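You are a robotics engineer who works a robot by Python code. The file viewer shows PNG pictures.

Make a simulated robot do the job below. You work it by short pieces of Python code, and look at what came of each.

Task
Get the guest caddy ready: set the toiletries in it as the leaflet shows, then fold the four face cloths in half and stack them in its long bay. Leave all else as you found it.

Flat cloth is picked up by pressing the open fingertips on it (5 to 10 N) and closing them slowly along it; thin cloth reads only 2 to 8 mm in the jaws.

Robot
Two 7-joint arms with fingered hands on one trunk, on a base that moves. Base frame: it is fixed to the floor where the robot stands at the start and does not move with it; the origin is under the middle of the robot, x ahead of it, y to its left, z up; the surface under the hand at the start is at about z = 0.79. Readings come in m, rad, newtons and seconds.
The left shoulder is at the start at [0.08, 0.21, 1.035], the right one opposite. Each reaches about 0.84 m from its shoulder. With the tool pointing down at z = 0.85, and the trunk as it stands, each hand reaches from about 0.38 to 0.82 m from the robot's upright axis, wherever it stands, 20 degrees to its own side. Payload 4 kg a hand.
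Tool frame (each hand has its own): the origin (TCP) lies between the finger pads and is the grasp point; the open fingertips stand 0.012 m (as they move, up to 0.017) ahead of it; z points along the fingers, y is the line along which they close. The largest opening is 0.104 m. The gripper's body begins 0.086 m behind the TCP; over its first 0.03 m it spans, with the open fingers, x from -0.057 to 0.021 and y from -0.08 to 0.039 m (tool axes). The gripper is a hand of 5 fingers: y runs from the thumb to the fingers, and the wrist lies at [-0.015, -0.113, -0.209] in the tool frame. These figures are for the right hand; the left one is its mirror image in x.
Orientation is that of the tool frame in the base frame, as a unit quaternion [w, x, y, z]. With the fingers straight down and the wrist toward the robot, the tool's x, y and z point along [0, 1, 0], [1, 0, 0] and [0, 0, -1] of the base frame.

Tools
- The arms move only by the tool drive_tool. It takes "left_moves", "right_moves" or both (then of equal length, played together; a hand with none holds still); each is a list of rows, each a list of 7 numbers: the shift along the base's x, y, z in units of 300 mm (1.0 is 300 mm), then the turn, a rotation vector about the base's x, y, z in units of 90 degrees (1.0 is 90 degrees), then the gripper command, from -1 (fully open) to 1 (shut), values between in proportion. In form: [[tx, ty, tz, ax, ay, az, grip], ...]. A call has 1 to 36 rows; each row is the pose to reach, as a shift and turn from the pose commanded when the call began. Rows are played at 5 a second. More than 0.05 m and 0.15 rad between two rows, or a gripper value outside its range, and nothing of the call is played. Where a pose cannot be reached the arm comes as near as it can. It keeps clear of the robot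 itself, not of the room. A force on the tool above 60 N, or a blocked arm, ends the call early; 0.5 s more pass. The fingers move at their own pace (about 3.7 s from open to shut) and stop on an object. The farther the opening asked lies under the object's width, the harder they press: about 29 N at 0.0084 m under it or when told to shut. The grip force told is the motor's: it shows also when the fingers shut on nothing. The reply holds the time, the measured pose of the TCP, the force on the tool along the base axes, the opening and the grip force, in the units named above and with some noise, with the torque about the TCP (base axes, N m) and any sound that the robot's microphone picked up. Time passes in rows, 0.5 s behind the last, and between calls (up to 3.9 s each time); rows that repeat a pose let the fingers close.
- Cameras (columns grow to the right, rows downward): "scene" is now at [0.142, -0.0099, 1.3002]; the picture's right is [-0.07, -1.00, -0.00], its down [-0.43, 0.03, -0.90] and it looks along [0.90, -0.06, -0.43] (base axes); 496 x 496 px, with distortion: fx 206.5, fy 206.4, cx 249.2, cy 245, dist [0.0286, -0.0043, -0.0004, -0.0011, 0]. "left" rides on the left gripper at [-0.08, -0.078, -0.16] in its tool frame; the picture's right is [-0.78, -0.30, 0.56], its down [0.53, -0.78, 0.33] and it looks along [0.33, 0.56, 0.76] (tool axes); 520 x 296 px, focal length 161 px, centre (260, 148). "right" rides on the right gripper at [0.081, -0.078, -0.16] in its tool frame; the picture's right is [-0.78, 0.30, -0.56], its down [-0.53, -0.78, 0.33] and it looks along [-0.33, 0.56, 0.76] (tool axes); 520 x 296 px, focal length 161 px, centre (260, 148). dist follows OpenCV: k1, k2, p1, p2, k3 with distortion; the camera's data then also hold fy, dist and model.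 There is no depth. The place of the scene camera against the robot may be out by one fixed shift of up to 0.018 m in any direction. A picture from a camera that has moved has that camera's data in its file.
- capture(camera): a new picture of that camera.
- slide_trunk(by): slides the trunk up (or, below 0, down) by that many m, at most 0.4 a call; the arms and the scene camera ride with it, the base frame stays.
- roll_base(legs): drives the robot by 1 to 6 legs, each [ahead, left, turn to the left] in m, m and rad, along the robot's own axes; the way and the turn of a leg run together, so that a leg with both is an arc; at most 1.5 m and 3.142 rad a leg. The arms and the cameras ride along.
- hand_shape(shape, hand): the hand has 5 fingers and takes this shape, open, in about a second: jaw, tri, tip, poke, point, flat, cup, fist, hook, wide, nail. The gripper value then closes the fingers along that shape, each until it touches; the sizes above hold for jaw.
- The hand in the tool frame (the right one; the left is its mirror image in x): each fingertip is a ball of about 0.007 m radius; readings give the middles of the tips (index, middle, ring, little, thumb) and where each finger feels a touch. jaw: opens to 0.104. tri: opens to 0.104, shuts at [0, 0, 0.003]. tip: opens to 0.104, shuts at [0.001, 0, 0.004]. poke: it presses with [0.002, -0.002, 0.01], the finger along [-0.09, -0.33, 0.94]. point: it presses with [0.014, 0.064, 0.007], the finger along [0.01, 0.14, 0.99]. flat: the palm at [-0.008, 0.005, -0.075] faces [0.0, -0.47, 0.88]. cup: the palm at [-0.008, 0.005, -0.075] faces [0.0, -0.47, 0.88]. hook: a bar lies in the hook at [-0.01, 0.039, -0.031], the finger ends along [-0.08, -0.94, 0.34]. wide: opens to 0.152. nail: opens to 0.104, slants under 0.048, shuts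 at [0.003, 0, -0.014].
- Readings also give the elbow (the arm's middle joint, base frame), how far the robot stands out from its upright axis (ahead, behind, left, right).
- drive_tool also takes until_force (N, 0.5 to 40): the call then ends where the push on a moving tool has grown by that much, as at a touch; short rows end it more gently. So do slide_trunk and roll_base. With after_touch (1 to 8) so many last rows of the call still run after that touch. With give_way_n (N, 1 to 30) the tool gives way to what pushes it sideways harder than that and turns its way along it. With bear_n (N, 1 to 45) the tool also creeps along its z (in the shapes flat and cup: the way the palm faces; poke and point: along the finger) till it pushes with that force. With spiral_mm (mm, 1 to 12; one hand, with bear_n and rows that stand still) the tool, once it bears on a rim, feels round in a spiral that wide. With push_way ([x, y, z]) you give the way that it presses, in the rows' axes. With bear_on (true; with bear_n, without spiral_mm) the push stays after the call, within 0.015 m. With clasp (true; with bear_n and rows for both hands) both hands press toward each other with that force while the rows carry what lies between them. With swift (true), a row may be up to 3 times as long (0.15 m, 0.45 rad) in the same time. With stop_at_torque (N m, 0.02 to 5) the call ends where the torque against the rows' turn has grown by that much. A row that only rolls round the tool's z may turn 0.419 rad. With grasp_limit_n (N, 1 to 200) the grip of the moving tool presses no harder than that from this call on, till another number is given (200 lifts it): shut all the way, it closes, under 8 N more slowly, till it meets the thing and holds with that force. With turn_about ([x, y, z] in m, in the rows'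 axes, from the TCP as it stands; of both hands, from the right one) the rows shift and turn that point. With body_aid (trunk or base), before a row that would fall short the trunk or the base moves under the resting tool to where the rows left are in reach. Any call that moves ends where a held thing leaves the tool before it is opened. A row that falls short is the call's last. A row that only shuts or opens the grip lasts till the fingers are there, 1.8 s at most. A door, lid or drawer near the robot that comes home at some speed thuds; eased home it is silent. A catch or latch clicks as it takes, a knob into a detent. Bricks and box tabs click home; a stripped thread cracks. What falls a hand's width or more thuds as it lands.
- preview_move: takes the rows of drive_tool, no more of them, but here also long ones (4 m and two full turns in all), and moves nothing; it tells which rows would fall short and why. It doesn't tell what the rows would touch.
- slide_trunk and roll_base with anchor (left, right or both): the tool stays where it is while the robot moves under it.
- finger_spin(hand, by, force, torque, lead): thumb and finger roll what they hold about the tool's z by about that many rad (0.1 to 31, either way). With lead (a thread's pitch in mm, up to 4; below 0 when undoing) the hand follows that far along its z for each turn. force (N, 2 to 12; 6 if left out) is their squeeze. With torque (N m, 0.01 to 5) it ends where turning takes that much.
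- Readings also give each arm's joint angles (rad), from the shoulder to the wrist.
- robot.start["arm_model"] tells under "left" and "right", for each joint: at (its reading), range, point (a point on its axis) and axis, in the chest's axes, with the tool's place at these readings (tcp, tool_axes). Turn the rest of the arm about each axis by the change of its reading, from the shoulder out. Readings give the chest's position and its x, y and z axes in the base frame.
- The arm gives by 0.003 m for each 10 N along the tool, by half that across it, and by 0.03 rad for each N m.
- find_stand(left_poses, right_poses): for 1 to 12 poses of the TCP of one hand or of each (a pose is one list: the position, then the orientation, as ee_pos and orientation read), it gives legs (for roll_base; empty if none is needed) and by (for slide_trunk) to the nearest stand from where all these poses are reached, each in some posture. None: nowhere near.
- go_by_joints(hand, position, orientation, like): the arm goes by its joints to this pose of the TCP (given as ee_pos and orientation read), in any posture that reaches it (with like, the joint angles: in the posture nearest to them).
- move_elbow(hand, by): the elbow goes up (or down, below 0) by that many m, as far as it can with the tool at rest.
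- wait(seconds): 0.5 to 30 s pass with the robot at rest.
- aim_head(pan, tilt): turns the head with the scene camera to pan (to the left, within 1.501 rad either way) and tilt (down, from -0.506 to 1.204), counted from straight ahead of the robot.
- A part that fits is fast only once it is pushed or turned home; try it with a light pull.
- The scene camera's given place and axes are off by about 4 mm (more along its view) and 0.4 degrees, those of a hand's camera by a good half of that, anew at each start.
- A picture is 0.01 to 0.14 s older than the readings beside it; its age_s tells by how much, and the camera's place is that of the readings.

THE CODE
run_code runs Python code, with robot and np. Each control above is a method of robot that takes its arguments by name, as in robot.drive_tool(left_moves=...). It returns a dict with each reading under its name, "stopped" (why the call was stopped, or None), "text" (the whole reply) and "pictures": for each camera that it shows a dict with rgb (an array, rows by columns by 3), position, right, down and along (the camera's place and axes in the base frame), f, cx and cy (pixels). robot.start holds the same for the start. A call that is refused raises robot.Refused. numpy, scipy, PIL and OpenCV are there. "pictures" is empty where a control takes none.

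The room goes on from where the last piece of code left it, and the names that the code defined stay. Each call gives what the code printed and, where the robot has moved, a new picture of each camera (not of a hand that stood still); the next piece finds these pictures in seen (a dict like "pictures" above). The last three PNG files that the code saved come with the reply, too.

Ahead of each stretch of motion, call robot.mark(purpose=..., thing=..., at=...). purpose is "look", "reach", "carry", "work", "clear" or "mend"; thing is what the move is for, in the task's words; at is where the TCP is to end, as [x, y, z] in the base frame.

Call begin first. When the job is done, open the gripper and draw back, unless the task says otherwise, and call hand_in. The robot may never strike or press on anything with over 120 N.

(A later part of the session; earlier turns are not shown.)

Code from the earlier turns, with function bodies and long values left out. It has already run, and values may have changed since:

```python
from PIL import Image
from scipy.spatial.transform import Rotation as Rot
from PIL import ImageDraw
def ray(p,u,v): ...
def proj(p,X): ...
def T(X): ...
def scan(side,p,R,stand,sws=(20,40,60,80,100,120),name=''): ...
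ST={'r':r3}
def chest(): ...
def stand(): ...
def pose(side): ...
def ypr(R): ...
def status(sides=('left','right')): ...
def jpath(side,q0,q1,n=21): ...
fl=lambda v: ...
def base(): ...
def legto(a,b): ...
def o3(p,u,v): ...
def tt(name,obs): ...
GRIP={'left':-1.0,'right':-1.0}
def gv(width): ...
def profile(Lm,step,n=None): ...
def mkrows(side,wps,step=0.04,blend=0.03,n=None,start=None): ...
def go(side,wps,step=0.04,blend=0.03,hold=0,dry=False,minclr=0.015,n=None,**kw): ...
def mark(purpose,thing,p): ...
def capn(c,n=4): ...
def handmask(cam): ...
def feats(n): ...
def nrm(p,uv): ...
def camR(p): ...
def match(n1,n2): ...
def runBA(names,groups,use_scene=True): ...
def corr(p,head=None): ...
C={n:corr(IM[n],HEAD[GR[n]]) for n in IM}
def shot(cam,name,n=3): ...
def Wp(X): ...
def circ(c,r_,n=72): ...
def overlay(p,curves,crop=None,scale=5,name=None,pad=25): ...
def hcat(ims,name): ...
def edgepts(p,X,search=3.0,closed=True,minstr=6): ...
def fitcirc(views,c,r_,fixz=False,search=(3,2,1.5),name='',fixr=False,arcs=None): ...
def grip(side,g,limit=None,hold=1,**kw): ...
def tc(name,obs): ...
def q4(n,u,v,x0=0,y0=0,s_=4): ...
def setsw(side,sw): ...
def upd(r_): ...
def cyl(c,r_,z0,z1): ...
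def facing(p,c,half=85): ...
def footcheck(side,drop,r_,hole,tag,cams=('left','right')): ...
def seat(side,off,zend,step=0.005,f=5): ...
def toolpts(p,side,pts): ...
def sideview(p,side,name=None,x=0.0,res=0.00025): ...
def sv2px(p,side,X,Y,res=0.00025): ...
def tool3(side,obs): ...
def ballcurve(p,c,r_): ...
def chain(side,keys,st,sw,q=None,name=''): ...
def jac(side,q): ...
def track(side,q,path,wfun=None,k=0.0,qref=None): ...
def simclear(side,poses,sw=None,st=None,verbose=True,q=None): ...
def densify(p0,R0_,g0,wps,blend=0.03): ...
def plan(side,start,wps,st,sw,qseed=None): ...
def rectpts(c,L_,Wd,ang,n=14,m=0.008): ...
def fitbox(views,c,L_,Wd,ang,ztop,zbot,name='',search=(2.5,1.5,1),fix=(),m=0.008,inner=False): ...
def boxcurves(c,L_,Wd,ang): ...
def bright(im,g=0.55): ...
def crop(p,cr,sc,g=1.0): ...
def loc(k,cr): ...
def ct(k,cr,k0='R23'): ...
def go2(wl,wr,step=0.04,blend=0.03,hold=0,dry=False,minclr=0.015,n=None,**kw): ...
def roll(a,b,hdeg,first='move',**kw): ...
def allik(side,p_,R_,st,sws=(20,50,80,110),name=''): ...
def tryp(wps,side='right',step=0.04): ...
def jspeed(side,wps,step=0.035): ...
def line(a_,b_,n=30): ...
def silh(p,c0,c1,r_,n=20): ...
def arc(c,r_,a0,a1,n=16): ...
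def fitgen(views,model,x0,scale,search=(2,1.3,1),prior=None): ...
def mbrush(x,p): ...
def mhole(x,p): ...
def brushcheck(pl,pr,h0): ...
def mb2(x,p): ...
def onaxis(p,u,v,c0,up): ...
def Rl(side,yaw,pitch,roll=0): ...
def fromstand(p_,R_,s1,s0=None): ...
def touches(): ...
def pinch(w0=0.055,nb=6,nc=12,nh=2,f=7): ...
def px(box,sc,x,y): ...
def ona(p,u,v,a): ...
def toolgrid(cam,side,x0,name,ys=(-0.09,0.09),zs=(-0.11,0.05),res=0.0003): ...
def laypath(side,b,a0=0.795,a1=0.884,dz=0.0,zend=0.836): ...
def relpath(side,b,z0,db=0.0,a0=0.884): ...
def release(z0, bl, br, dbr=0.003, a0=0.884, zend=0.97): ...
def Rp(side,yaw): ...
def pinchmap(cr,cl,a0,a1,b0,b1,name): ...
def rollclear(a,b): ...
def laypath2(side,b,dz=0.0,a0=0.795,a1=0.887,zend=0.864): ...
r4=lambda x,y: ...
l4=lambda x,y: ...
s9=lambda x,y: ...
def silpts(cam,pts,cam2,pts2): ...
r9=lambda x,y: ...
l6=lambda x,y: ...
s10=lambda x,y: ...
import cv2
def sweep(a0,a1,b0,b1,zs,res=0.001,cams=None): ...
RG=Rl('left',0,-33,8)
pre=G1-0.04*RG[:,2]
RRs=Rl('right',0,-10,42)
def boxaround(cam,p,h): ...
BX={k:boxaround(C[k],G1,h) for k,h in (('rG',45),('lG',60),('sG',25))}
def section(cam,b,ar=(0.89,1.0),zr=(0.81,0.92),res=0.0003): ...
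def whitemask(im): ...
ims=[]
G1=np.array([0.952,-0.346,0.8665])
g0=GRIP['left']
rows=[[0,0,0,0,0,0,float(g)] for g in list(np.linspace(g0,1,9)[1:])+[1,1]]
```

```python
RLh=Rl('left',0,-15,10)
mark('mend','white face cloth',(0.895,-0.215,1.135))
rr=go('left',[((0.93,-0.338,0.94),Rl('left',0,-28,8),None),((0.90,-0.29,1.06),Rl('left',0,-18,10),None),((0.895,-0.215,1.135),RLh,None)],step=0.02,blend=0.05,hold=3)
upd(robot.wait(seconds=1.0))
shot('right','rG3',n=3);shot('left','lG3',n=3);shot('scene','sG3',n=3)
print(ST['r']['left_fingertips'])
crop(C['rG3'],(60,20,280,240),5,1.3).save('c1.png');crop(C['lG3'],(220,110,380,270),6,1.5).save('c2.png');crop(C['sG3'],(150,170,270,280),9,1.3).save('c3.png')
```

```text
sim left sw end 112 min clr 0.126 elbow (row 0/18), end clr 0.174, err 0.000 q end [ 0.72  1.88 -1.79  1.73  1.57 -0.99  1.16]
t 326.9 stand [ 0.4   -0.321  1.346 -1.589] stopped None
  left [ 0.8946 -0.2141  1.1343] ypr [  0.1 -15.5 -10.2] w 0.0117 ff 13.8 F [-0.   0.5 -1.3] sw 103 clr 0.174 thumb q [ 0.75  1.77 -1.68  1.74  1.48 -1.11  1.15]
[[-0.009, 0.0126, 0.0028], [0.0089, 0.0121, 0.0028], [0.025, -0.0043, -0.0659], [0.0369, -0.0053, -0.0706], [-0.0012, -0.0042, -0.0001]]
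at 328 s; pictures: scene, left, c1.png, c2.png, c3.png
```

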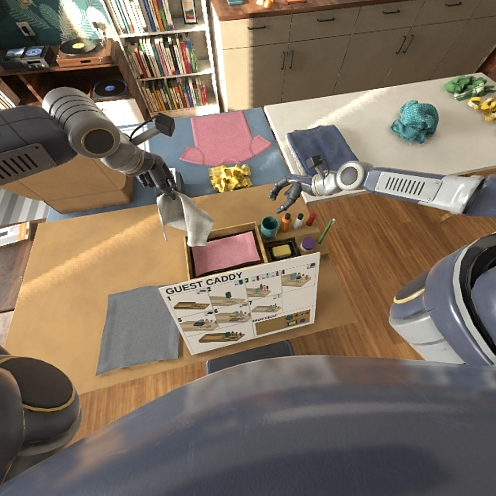

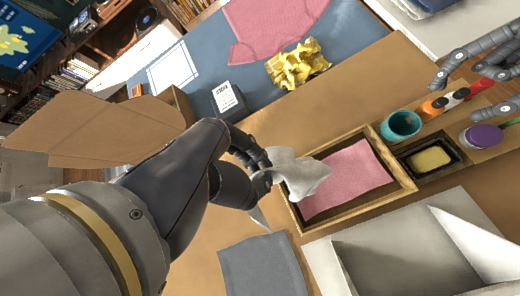

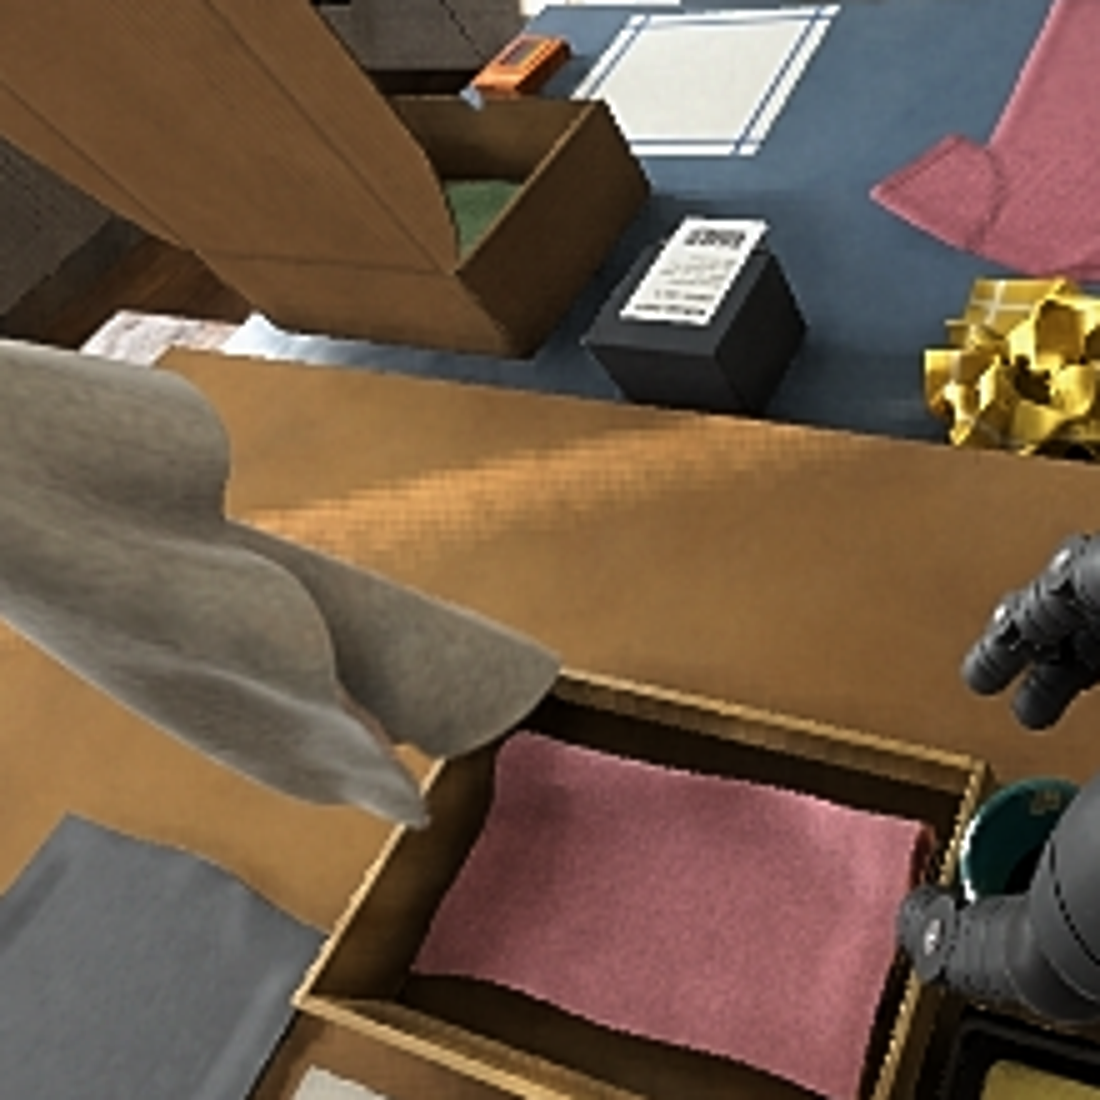

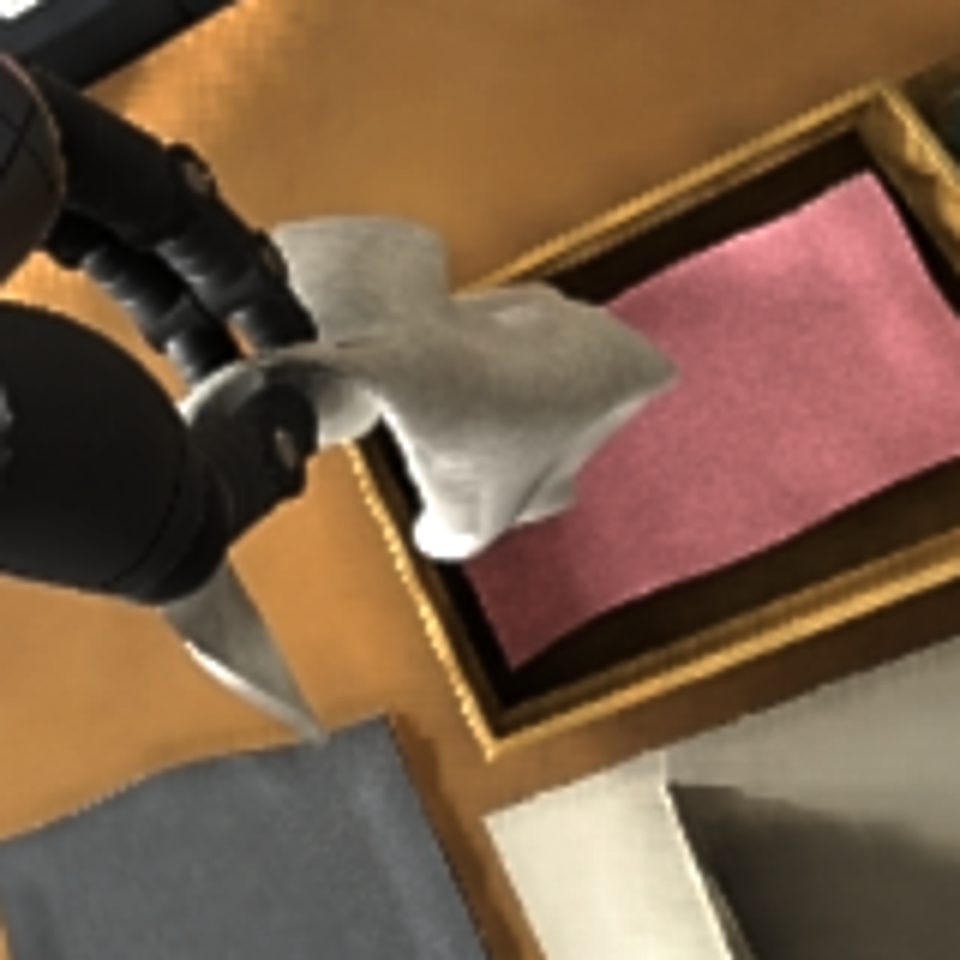

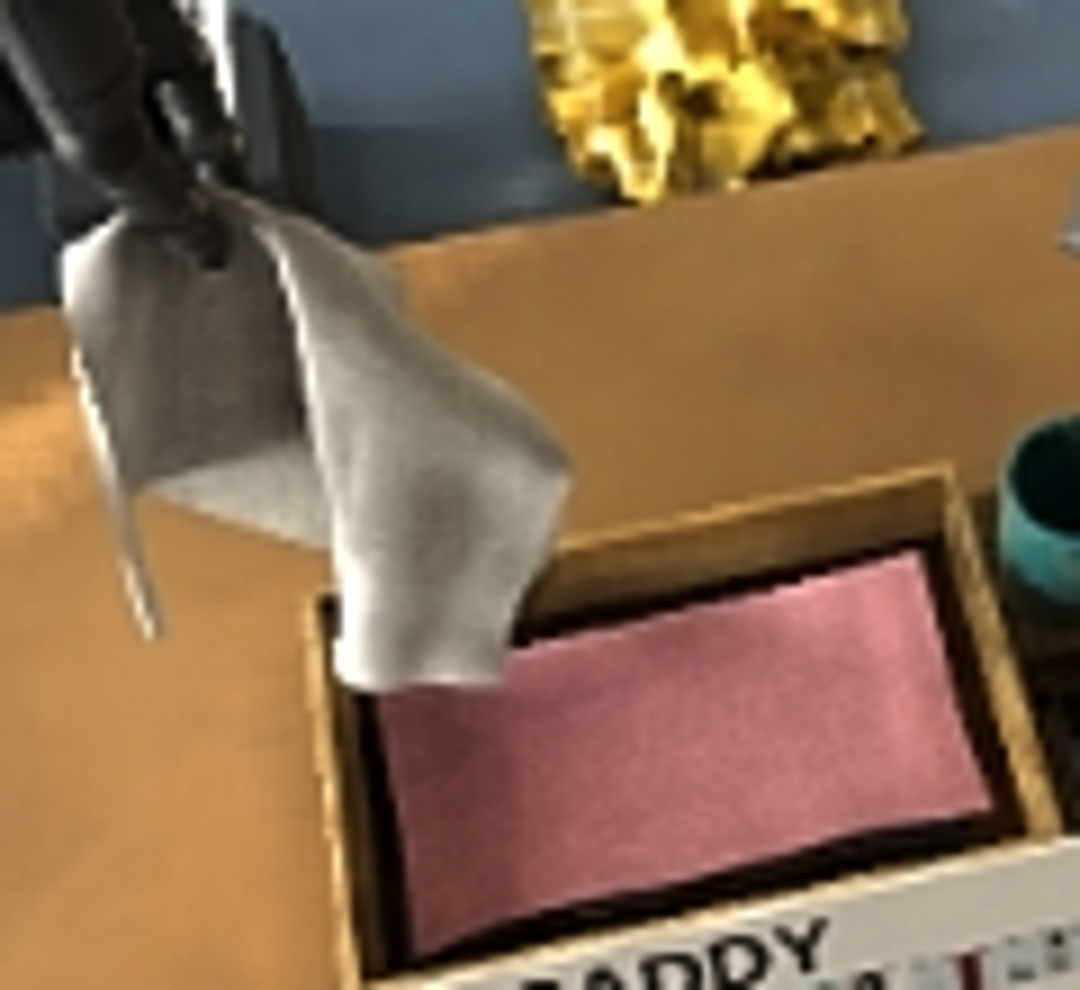

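```python
shot('right','rG4',n=3);shot('left','lG4',n=3);shot('scene','sG4',n=3)
R_,L_,S_=C['rG4'],C['lG4'],C['sG4']
crop(R_,(0,60,200,220),6,0.9).save('c1.png');crop(L_,(235,130,345,245),9,1.1).save('c2.png');crop(S_,(150,180,225,255),13,1.0).save('c3.png')
pL,RL=pose('left');print(pL,T(R_['position']),T(L_['position']))
X=tc('tip',[(C['rG3'],*px((60,20),5,560,660)),(C['lG3'],*px((220,110),6,680,375)),(C['sG3'],*px((150,170),9,572,472))]);print(np.linalg.norm(X-pL))
X=tc('near-right',[(C['rG3'],*px((60,20),5,428,825)),(C['lG3'],*px((220,110),6,575,505)),(C['sG3'],*px((150,170),9,502,682))]);print(np.linalg.norm(X-pL))
X=tc('near-left',[(C['lG3'],*px((220,110),6,325,740)),(C['sG3'],*px((150,170),9,155,638))]);print(np.linalg.norm(X-pL))
```

```text
[ 0.8946 -0.2142  1.1343] [ 0.8419 -0.5524  1.2092] [ 0.8656 -0.2654  1.3187]
tip            [ 0.8963 -0.3071  0.9672] [23.4 25.7 11.4]
0.19119468813473373
near-right     [ 0.8477 -0.2552  0.9185] [2.5 3.3 1.5]
0.22459326451893477
near-left      [ 0.822  -0.1681  1.0406] [1.4 1.4]
0.12720361486936885
at 329 s; pictures: c1.png, c2.png, c3.png
```

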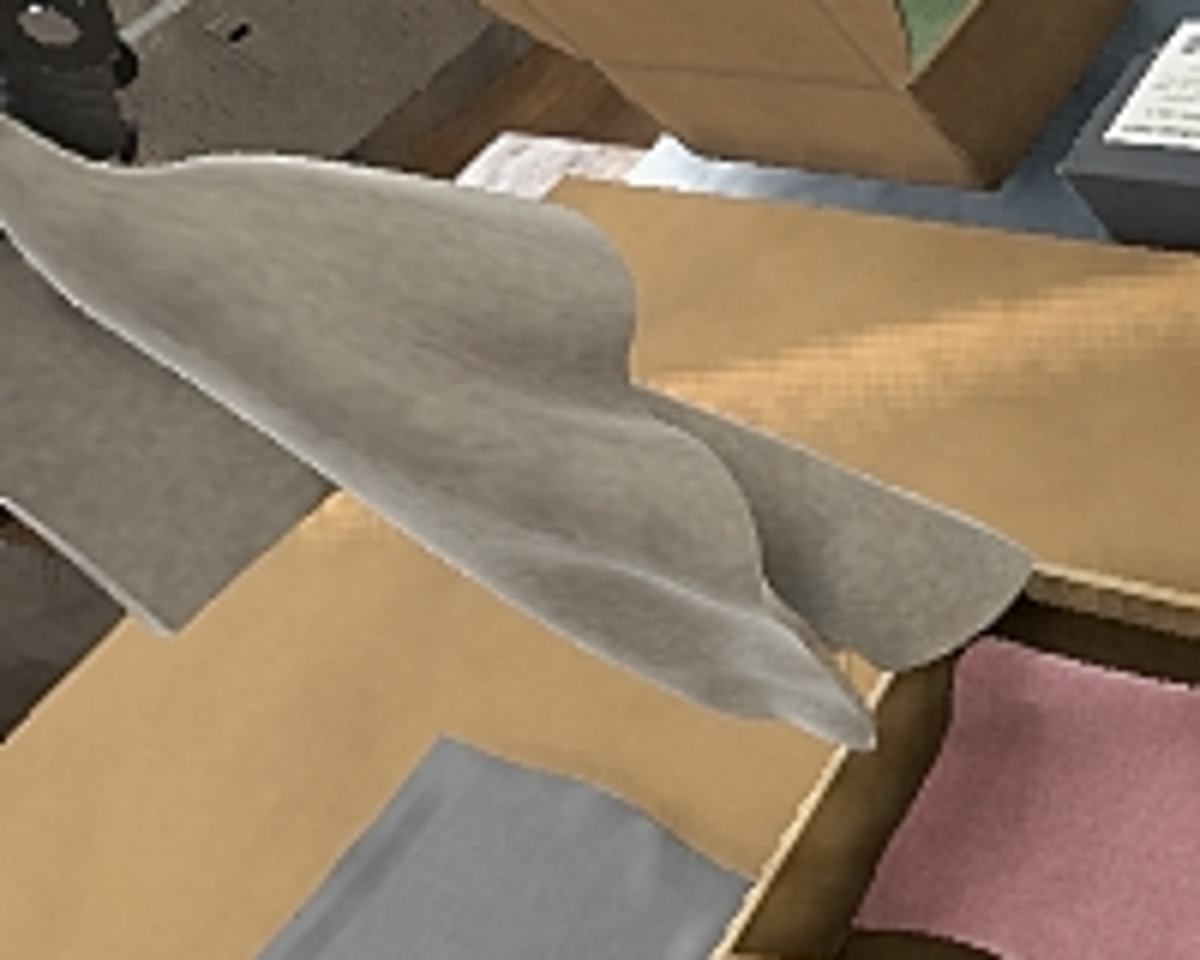

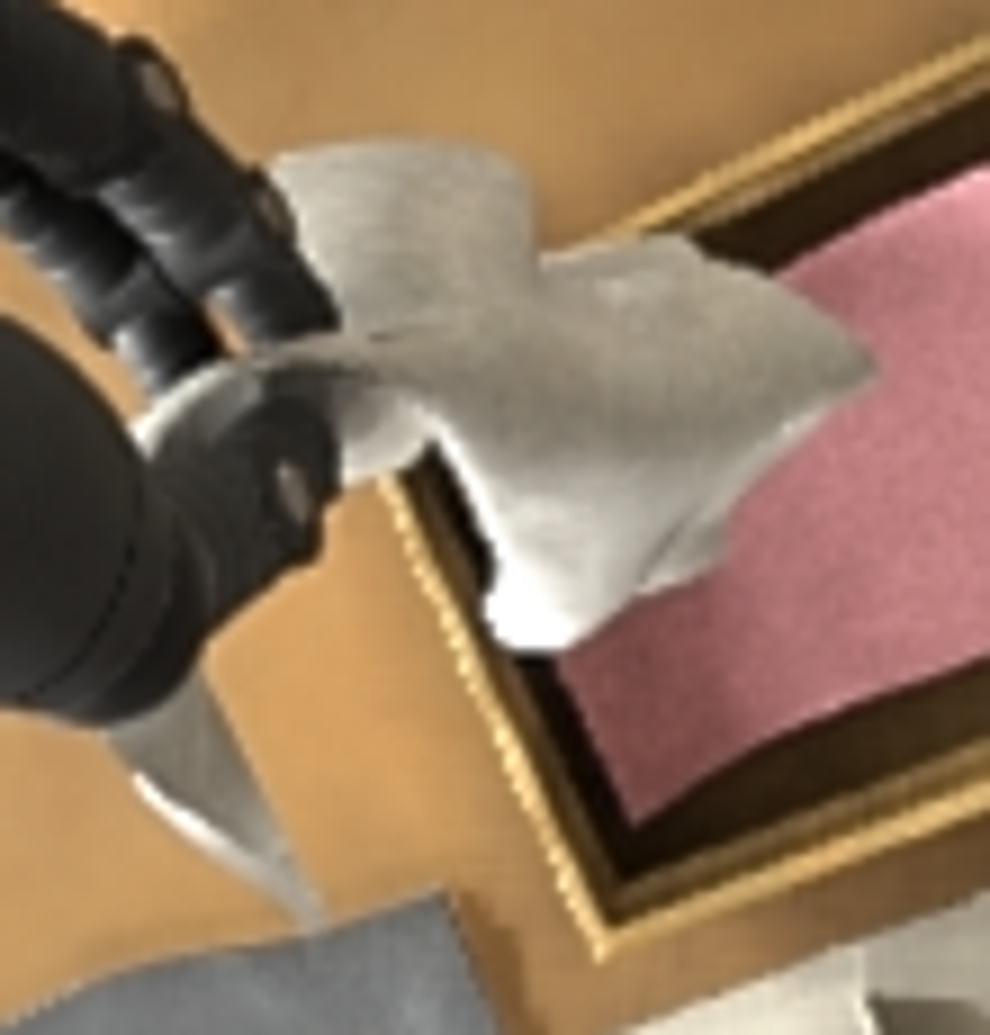

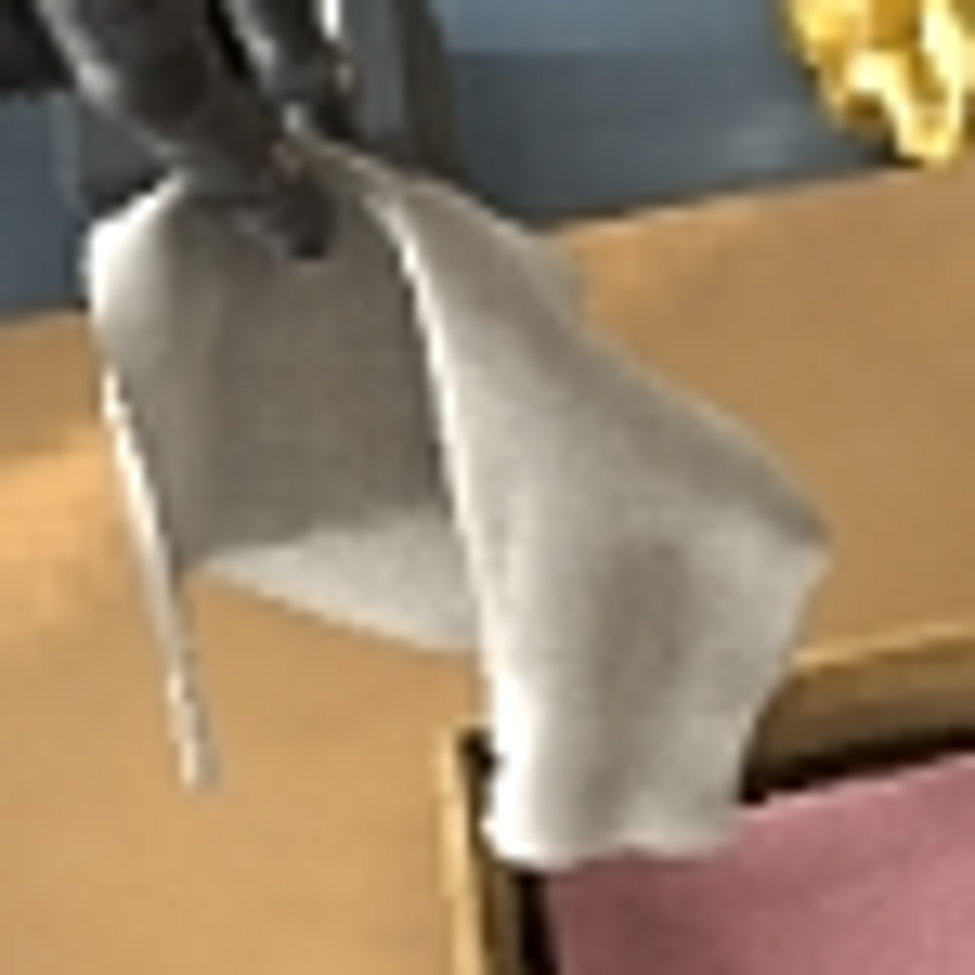

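```python
r6=lambda x,y:px((0,60),6,x,y);l9=lambda x,y:px((235,130),9,x,y);s13=lambda x,y:px((150,180),13,x,y)
def where(X):
    o=[]
    for cam,box,sc in ((R_,(0,60),6),(L_,(235,130),9),(S_,(150,180),13)):
        u,v=proj(cam,Wp(np.array([X])))[0];o.append((int((u+.5-box[0])*sc),int((v+.5-box[1])*sc)))
    print('    in r,l,s:',o,' dist %.3f'%np.linalg.norm(X-pL))
X=tc('tip l+s',[(L_,*l9(878,372)),(S_,*s13(832,550))]);where(X)
X=tc('near-left',[(R_,*r6(172,635)),(L_,*l9(322,930)),(S_,*s13(203,790))]);where(X)
X=tc('near-right',[(R_,*r6(875,748)),(L_,*l9(725,560)),(S_,*s13(735,845))]);where(X)
X=tc('far-right',[(R_,*r6(1035,565)),(L_,*l9(675,235))]);where(X)
X=tc('near lobe',[(R_,*r6(740,715)),(L_,*l9(530,650)),(S_,*s13(535,865))]);where(X)
X=tc('far lobe',[(R_,*r6(600,228)),(L_,*l9(500,150))]);where(X)
X=tc('far lobe s',[(R_,*r6(600,228)),(S_,*s13(570,265))]);where(X)
# epipolar curves of right-camera edge points in the left camera
im=crop(L_,(235,130,345,245),9,1.1);d=ImageDraw.Draw(im)
im2=crop(S_,(150,180,225,255),13,1.0);d2=ImageDraw.Draw(im2)
for q,col in (((560,205),'red'),((636,300),'orange'),((632,382),'yellow'),((700,440),'green'),((755,520),'cyan'),((765,590),'blue'),((875,748),'magenta'),((1035,565),'white'),((890,670),'black')):
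    o,dd=ray(R_,*r6(*q));P=np.array([o+dd*t for t in np.linspace(0.25,0.55,60)])
    for cam,box,sc,D in ((L_,(235,130),9,d),(S_,(150,180),13,d2)):
        uv=proj(cam,P);D.line([((u+.5-box[0])*sc,(v+.5-box[1])*sc) for u,v in uv],fill=col)
im.save('c1.png');im2.save('c2.png')
```

```text
tip l+s        [ 0.8723 -0.3011  1.0136] [0.4 0.4]
    in r,l,s: [(770, 607), (879, 370), (830, 550)]  dist 0.150
near-left      [ 0.8247 -0.1622  1.0362] [1.2 1.5 1.8]
    in r,l,s: [(164, 633), (316, 923), (209, 795)]  dist 0.131
near-right     [ 0.8499 -0.2572  0.9197] [0.9 1.6 0.9]
    in r,l,s: [(871, 749), (725, 553), (734, 848)]  dist 0.223
far-right      [ 0.9255 -0.2842  0.9248] [1.1 1.1]
    in r,l,s: [(1036, 562), (676, 238), (791, 582)]  dist 0.223
near lobe      [ 0.8491 -0.206   0.9288] [2.2 3.1 3. ]
    in r,l,s: [(736, 709), (538, 641), (530, 875)]  dist 0.211
far lobe       [ 0.9346 -0.2594  1.072 ] [4.3 4.3]
    in r,l,s: [(590, 243), (492, 125), (564, 218)]  dist 0.087
far lobe s     [ 0.9347 -0.2573  1.0668] [7. 7.]
    in r,l,s: [(605, 257), (486, 137), (560, 234)]  dist 0.090
at 329 s; pictures: c1.png, c2.png
```

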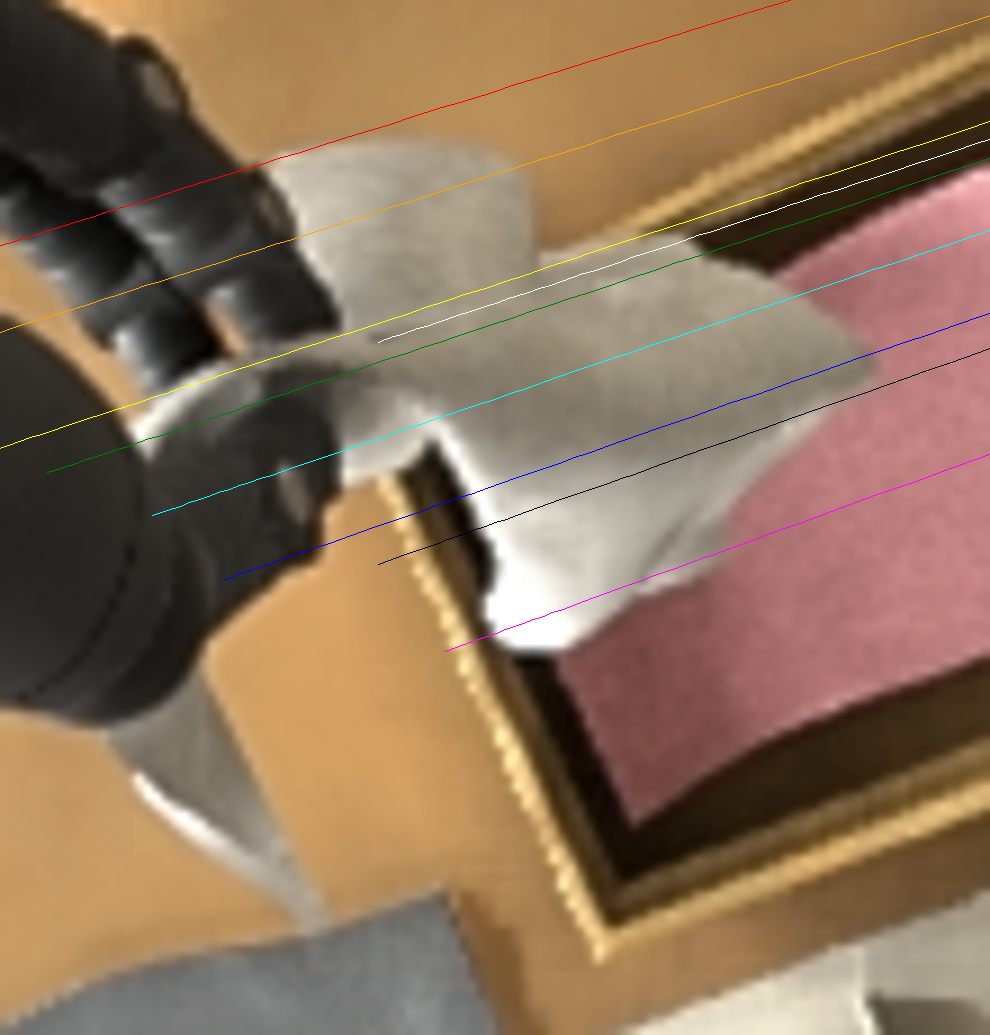

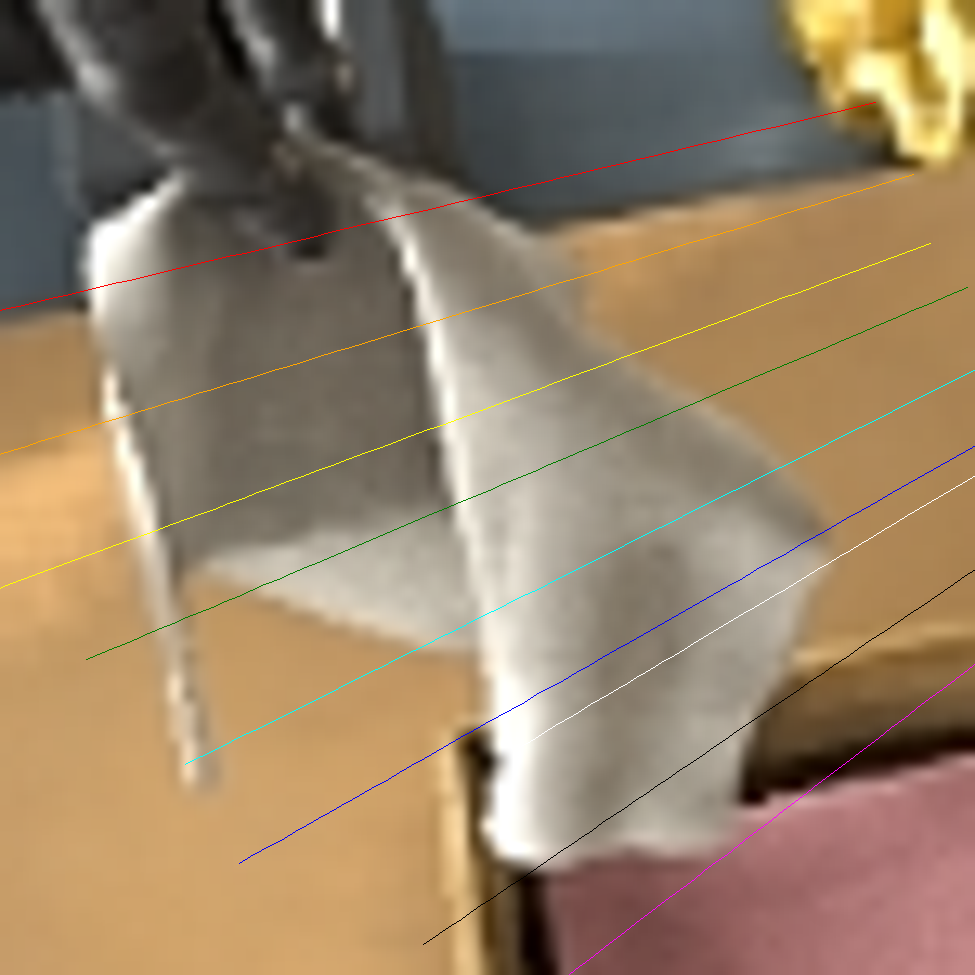

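```python
K2=np.array([0.9255,-0.2842,0.9248])
def tray(cam,u,v):
    o,d=ray(cam,u,v);return T(o),T(o+d)-T(o)
def unit(v): return np.array(v)/np.linalg.norm(v)
o,d0=tray(R_,*r6(1035,565));_,d1=tray(R_,*r6(800,455));_,d2=tray(R_,*r6(985,622))
ol,e0=tray(L_,*l9(675,235));_,e1_=tray(L_,*l9(560,253))
n1=unit(np.cross(d0,d1));nl=unit(np.cross(e0,e1_));n2=unit(np.cross(d0,d2))
print('plane angle',np.degrees(np.arccos(abs(n1@nl))))
E1=unit(np.cross(n1,nl));E1*=np.sign(E1[2]);print('e1 stereo',E1)
for t in (0.30,0.33,0.36,0.39):
    P1=o+unit(d1)*t;E=unit(P1-K2);E2=unit(np.cross(E,n2));E2*=np.sign(E2@(unit(d2)-unit(d0)));print(t,np.round(P1,3),'len %.3f'%np.linalg.norm(P1-K2),'e1',np.round(E,2),'e2',np.round(E2,2),'n',np.round(unit(np.cross(E,E2)),2))
st=stand()
for yw,pt,rl_ in ((0,0,90),(0,0,75),(-20,0,90),(20,0,90),(0,-10,80),(0,20,85)):
    scan('right',(0.92,-0.27,1.02),Rl('right',yw,pt,rl_),st,(40,55,70,85,100,115),'%d %d %d'%(yw,pt,rl_))
```

```text
plane angle 8.350665369649404
e1 stereo [-0.0703  0.2848  0.956 ]
0.3 [ 0.905 -0.313  1.039] len 0.120 e1 [-0.17 -0.24  0.95] e2 [-0.93  0.35 -0.08] n [-0.31 -0.91 -0.29]
0.33 [ 0.911 -0.29   1.022] len 0.098 e1 [-0.14 -0.05  0.99] e2 [-0.92  0.38 -0.11] n [-0.37 -0.92 -0.1 ]
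0.36 [ 0.918 -0.266  1.005] len 0.083 e1 [-0.1   0.22  0.97] e2 [-0.88  0.44 -0.19] n [-0.47 -0.87  0.15]
0.39 [ 0.924 -0.242  0.988] len 0.076 e1 [-0.02  0.56  0.83] e2 [-0.64  0.63 -0.44] n [-0.77 -0.54  0.34]
0 0 90       r 40:-45f 55:-- 70:-- 85:-- 100:-- 115:-- q4=1.15
0 0 75       r 40:-30f 55:-10f 70:-- 85:-- 100:-- 115:-- q4=1.34
-20 0 90     r 40:-42f 55:-46f 70:-38f 85:-21f 100:-4f 115:+4f q4=1.33
20 0 90      r 40:-20f 55:+3f 70:-- 85:-- 100:-- 115:-- q4=0.80
0 -10 80     r 40:-30f 55:-8f 70:+12f 85:-- 100:-- 115:-- q4=1.33
0 20 85      r 40:-36f 55:-- 70:-- 85:-- 100:-- 115:-- q4=1.04
at 329 s; pictures: none, as the robot has not moved
```

```python
Rz=lambda d:Rot.from_euler('z',d,degrees=True).as_matrix()
pL,RLnow=pose('left')
pLn=np.array([0.95,-0.21,1.155]);RLn=Rz(-60)@RLnow
K2p=pLn+Rz(-60)@(K2-pL);print('K2 predicted',K2p)
RK=Rl('right',0,-8,50)
preK=K2p+np.array([0,0.018,0.018])-0.085*RK[:,2]+[0,-0.02,-0.01];print(preK)
mark('mend','white face cloth',tuple(preK))
rr=go2([(pLn,RLn,None)],[(preK,RK,gv(0.04))],step=0.02,hold=2)
upd(robot.wait(seconds=1.0))
shot('right','rG5',n=3);shot('left','lG5',n=3);shot('scene','sG5',n=3)
R_,L_,S_=C['rG5'],C['lG5'],C['sG5']
crop(R_,(40,60,320,270),4,0.9).save('c1.png');crop(L_,(235,130,345,245),9,1.1).save('c2.png');crop(S_,(160,170,260,260),11,1.0).save('c3.png')
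```

```text
K2 predicted [ 0.9049 -0.2717  0.9455]
[ 0.9125 -0.3389  1.0076]
  sim left sw end 88 min clr 0.175 thumb (row 0/18), end clr 0.256, err 0.000 q end [ 0.54  1.61 -1.51  1.13  1.87 -1.37 -0.37]
  sim right sw end 133 min clr 0.105 wrist (row 17/18), end clr 0.105, err 0.000 q end [ 0.44  1.62 -2.46  1.55  2.11  0.27  0.9 ]
t 333.4 stand [ 0.401 -0.32   1.347 -1.589] stopped None
  left [ 0.9503 -0.2094  1.1549] ypr [-59.9 -15.3 -10.4] w 0.0114 ff 13.7 F [-1.6 -0.4 -0.7] sw 87 clr 0.256 thumb q [ 0.55  1.61 -1.49  1.14  1.86 -1.37 -0.36]
  right [ 0.9127 -0.3389  1.007 ] ypr [-0.1 -8.4 49.8] w 0.0408 ff 0.1 F [-1.7 -3.1 -1.4] sw 131 clr 0.109 wrist q [ 0.47  1.61 -2.42  1.56  2.19  0.24  0.78]
at 335 s; pictures: scene, right, left, c1.png, c2.png, c3.png
```

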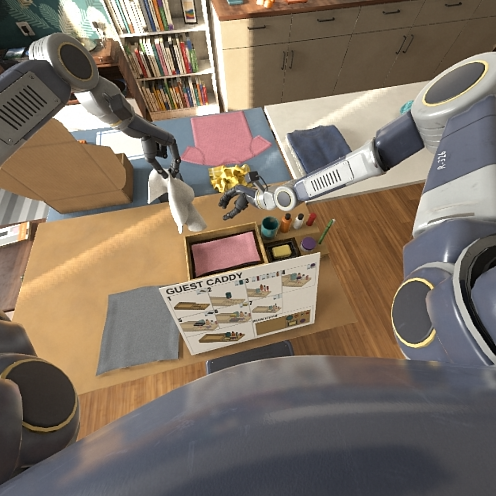

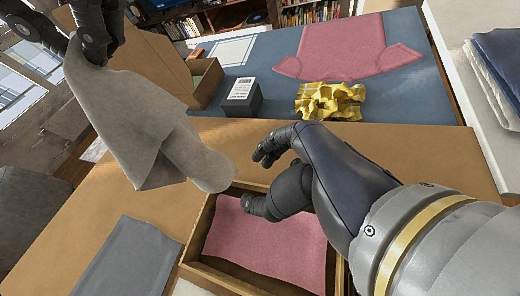

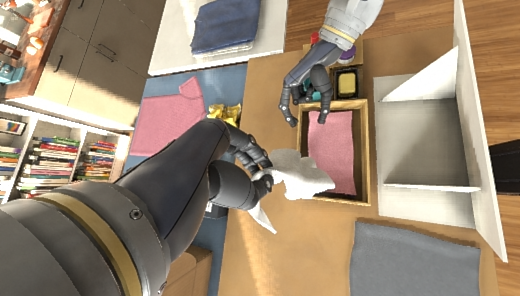

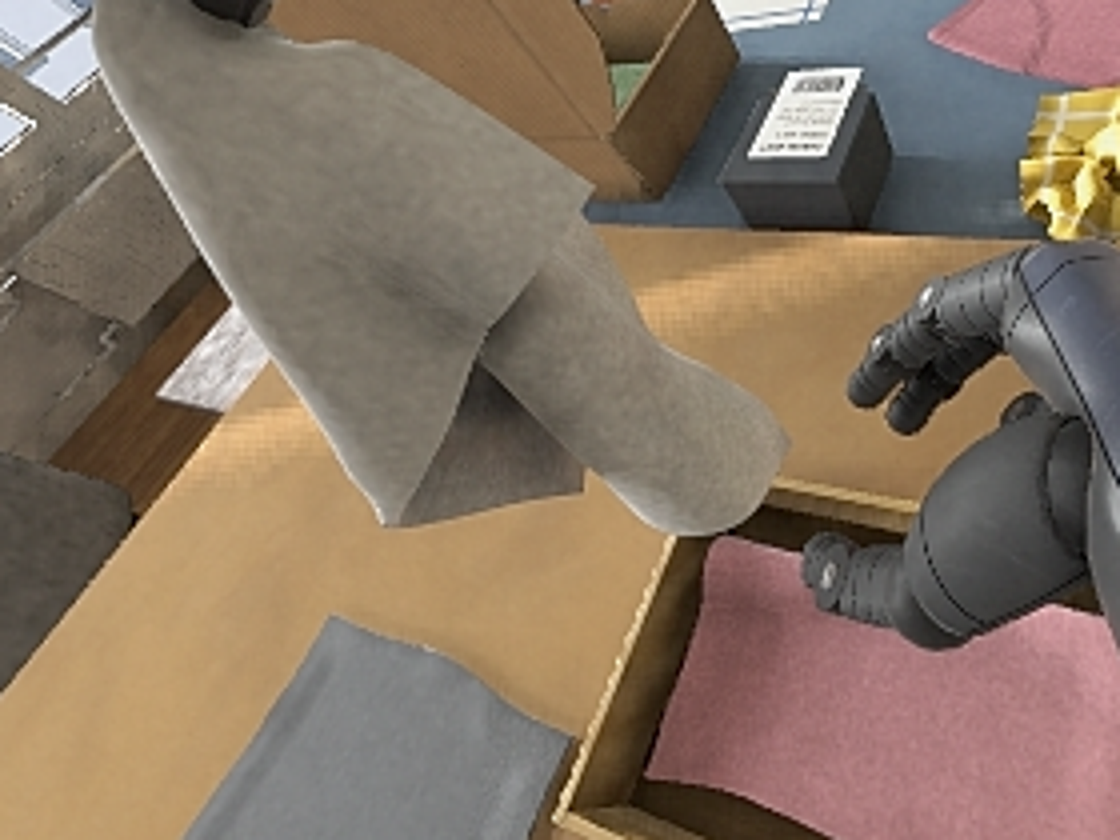

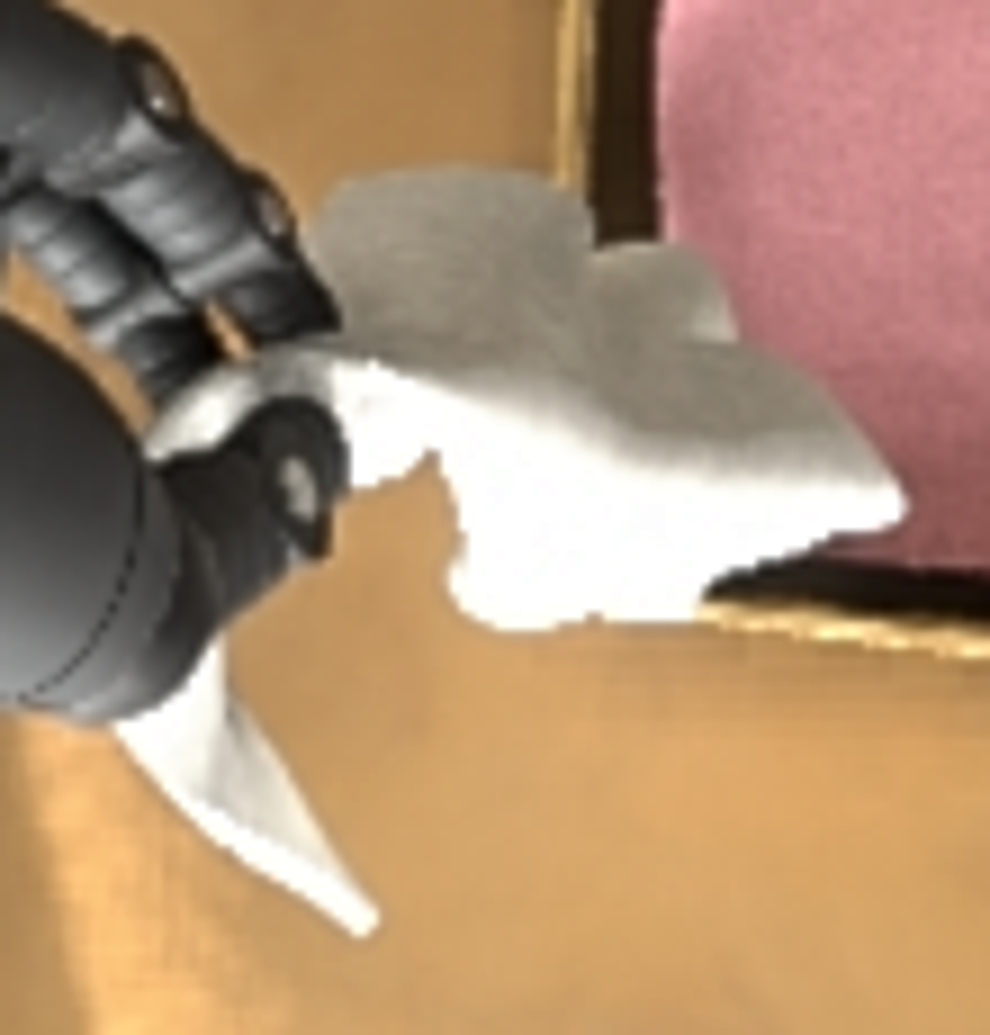

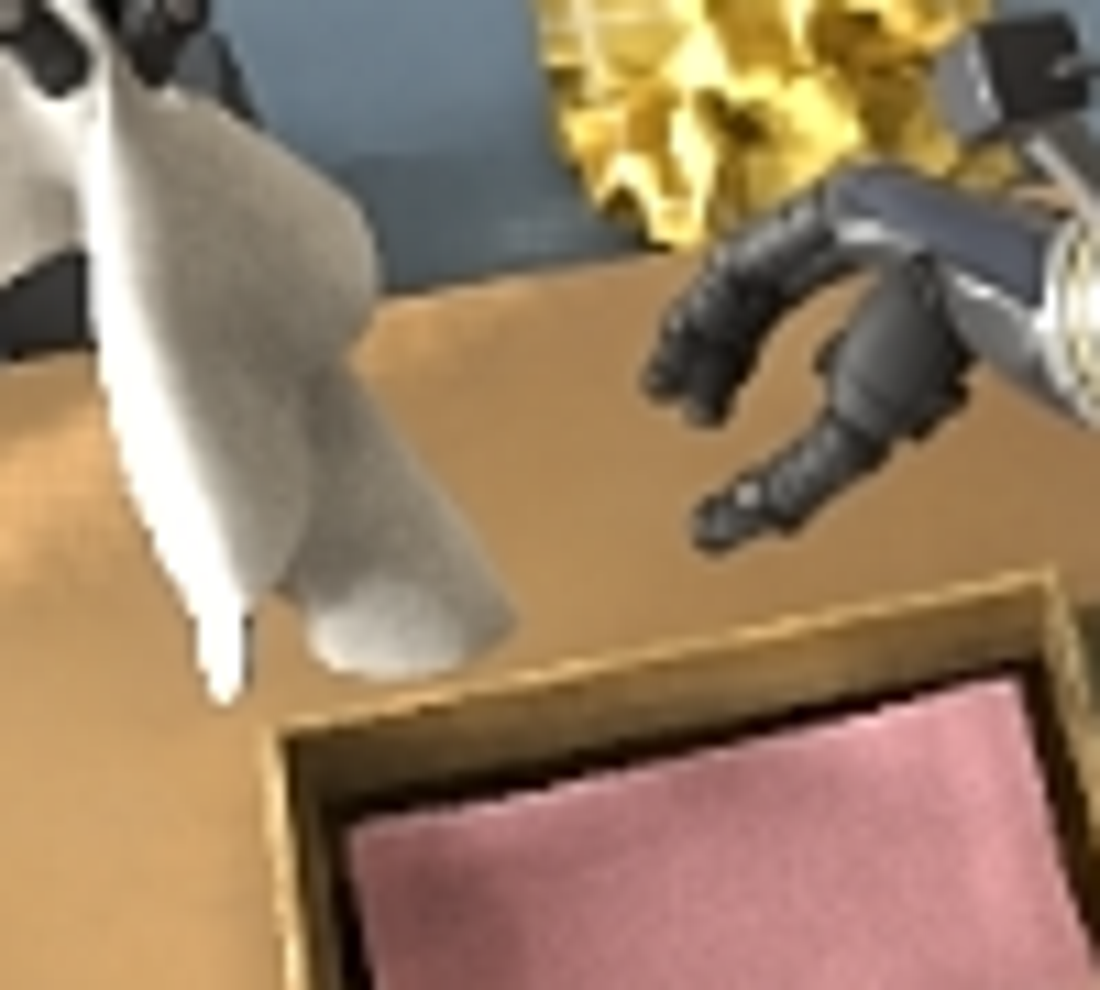

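```python
r4=lambda x,y:px((40,60),4,x,y);s11=lambda x,y:px((160,170),11,x,y)
pL,_=pose('left')
K2=tc('K2',[(R_,*r4(791,441)),(S_,*s11(516,622))])
FL=tc('FL',[(R_,*r4(596,190)),(L_,*l9(335,185))]);print(np.linalg.norm(FL-pL))
tp=tc('tip',[(R_,*r4(385,526)),(L_,*l9(908,505)),(S_,*s11(225,705))]);print(np.linalg.norm(tp-pL),np.linalg.norm(tp-FL))
print('free edge');silpts(R_,[r4(*q) for q in [(775,418),(755,395),(720,370),(665,347),(635,310)]],S_,[s11(*q) for q in [(516,622),(485,570),(440,495),(400,430),(350,355)]])
print('right edge');silpts(R_,[r4(*q) for q in [(775,475),(755,505),(725,528),(690,536),(650,520)]],S_,[s11(*q) for q in [(516,622),(490,648),(440,672),(390,679),(340,670),(310,645)]])
u,v=proj(L_,Wp(np.array([K2])))[0];print((u+.5-235)*9,(v+.5-130)*9)
crop(R_,(170,110,290,220),9,0.8).save('c1.png')
```

```text
K2             [ 0.9454 -0.2621  0.9042] [9. 9.]
FL             [ 0.9635 -0.2595  1.0726] [1.1 1.1]
0.09718178249385269
tip            [ 0.8561 -0.2033  1.0271] [7.4 7.3 9.5]
0.15886378435233983 0.12948894584343712
free edge
[ 0.9539 -0.2581  0.9312] 0.2
[ 0.9565 -0.2551  0.9495] 0.2
[ 0.9541 -0.2525  0.9764] 0.1
[ 0.9451 -0.2511  1.0097] 0.1
[ 0.9498 -0.2469  1.0263] 0.2
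right edge
[ 0.9437 -0.2343  0.8712] 0.1
[ 0.91   -0.2708  0.9432] 0.0
[ 0.8954 -0.2733  0.964 ] 1.6
[ 0.8896 -0.2582  0.9603] 0.1
[ 0.8934 -0.2303  0.9512] 0.1
538.9793792383465 291.0910653754927
at 335 s; pictures: c1.png
```

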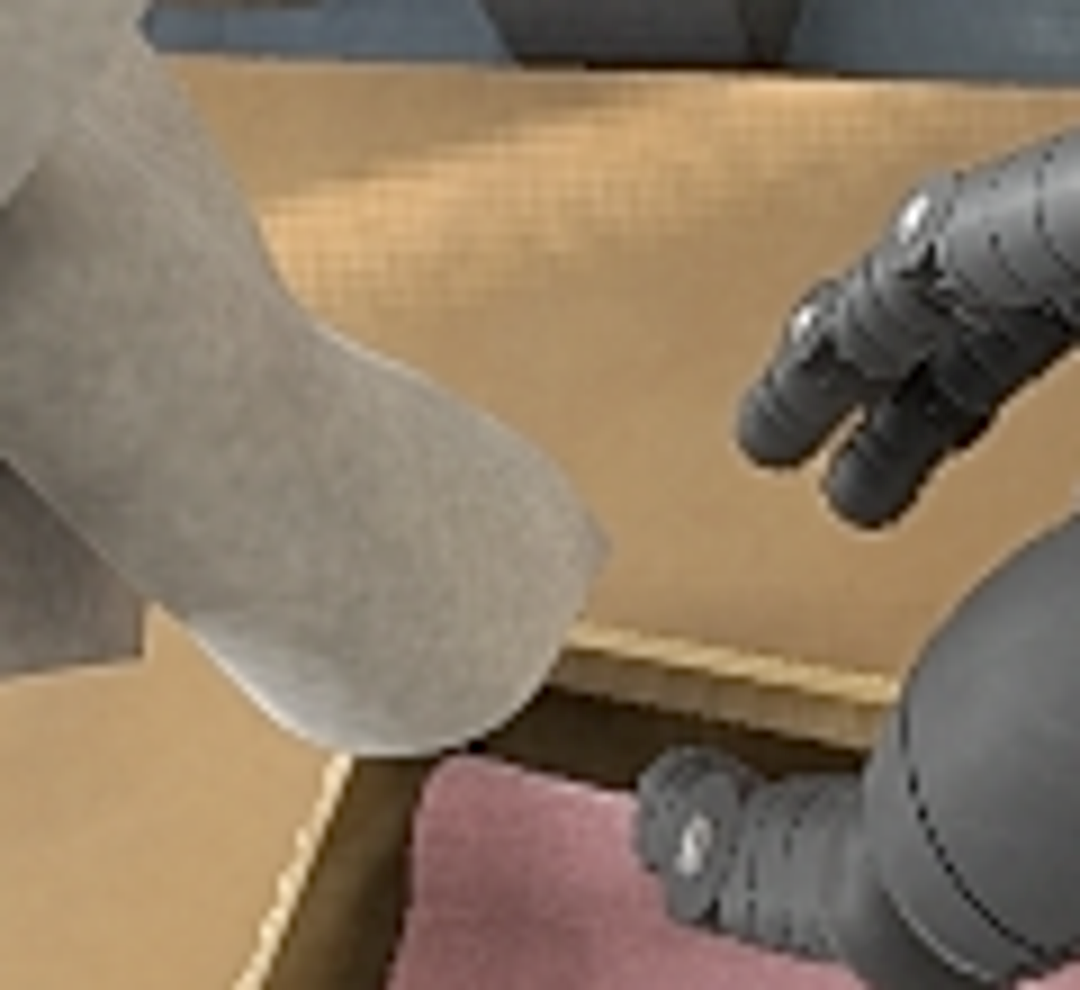

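```python
for k in range(2):
    shot('right','rG6%d'%k,n=2);shot('left','lG6%d'%k,n=2);shot('scene','sG6%d'%k,n=2)
for c in 'rls': print(c,np.abs(C[c+'G60']['rgb'].astype(int)-C[c+'G61']['rgb'].astype(int)).max(2).__gt__(40).sum())
R_,L_,S_=C['rG61'],C['lG61'],C['sG61']
crop(R_,(100,80,280,220),6,0.8).save('c1.png');crop(L_,(235,130,345,245),9,1.1).save('c2.png');crop(S_,(145,170,235,250),12,1.1).save('c3.png')
```

```text
r 0
l 0
s 0
at 335 s; pictures: c1.png, c2.png, c3.png
```

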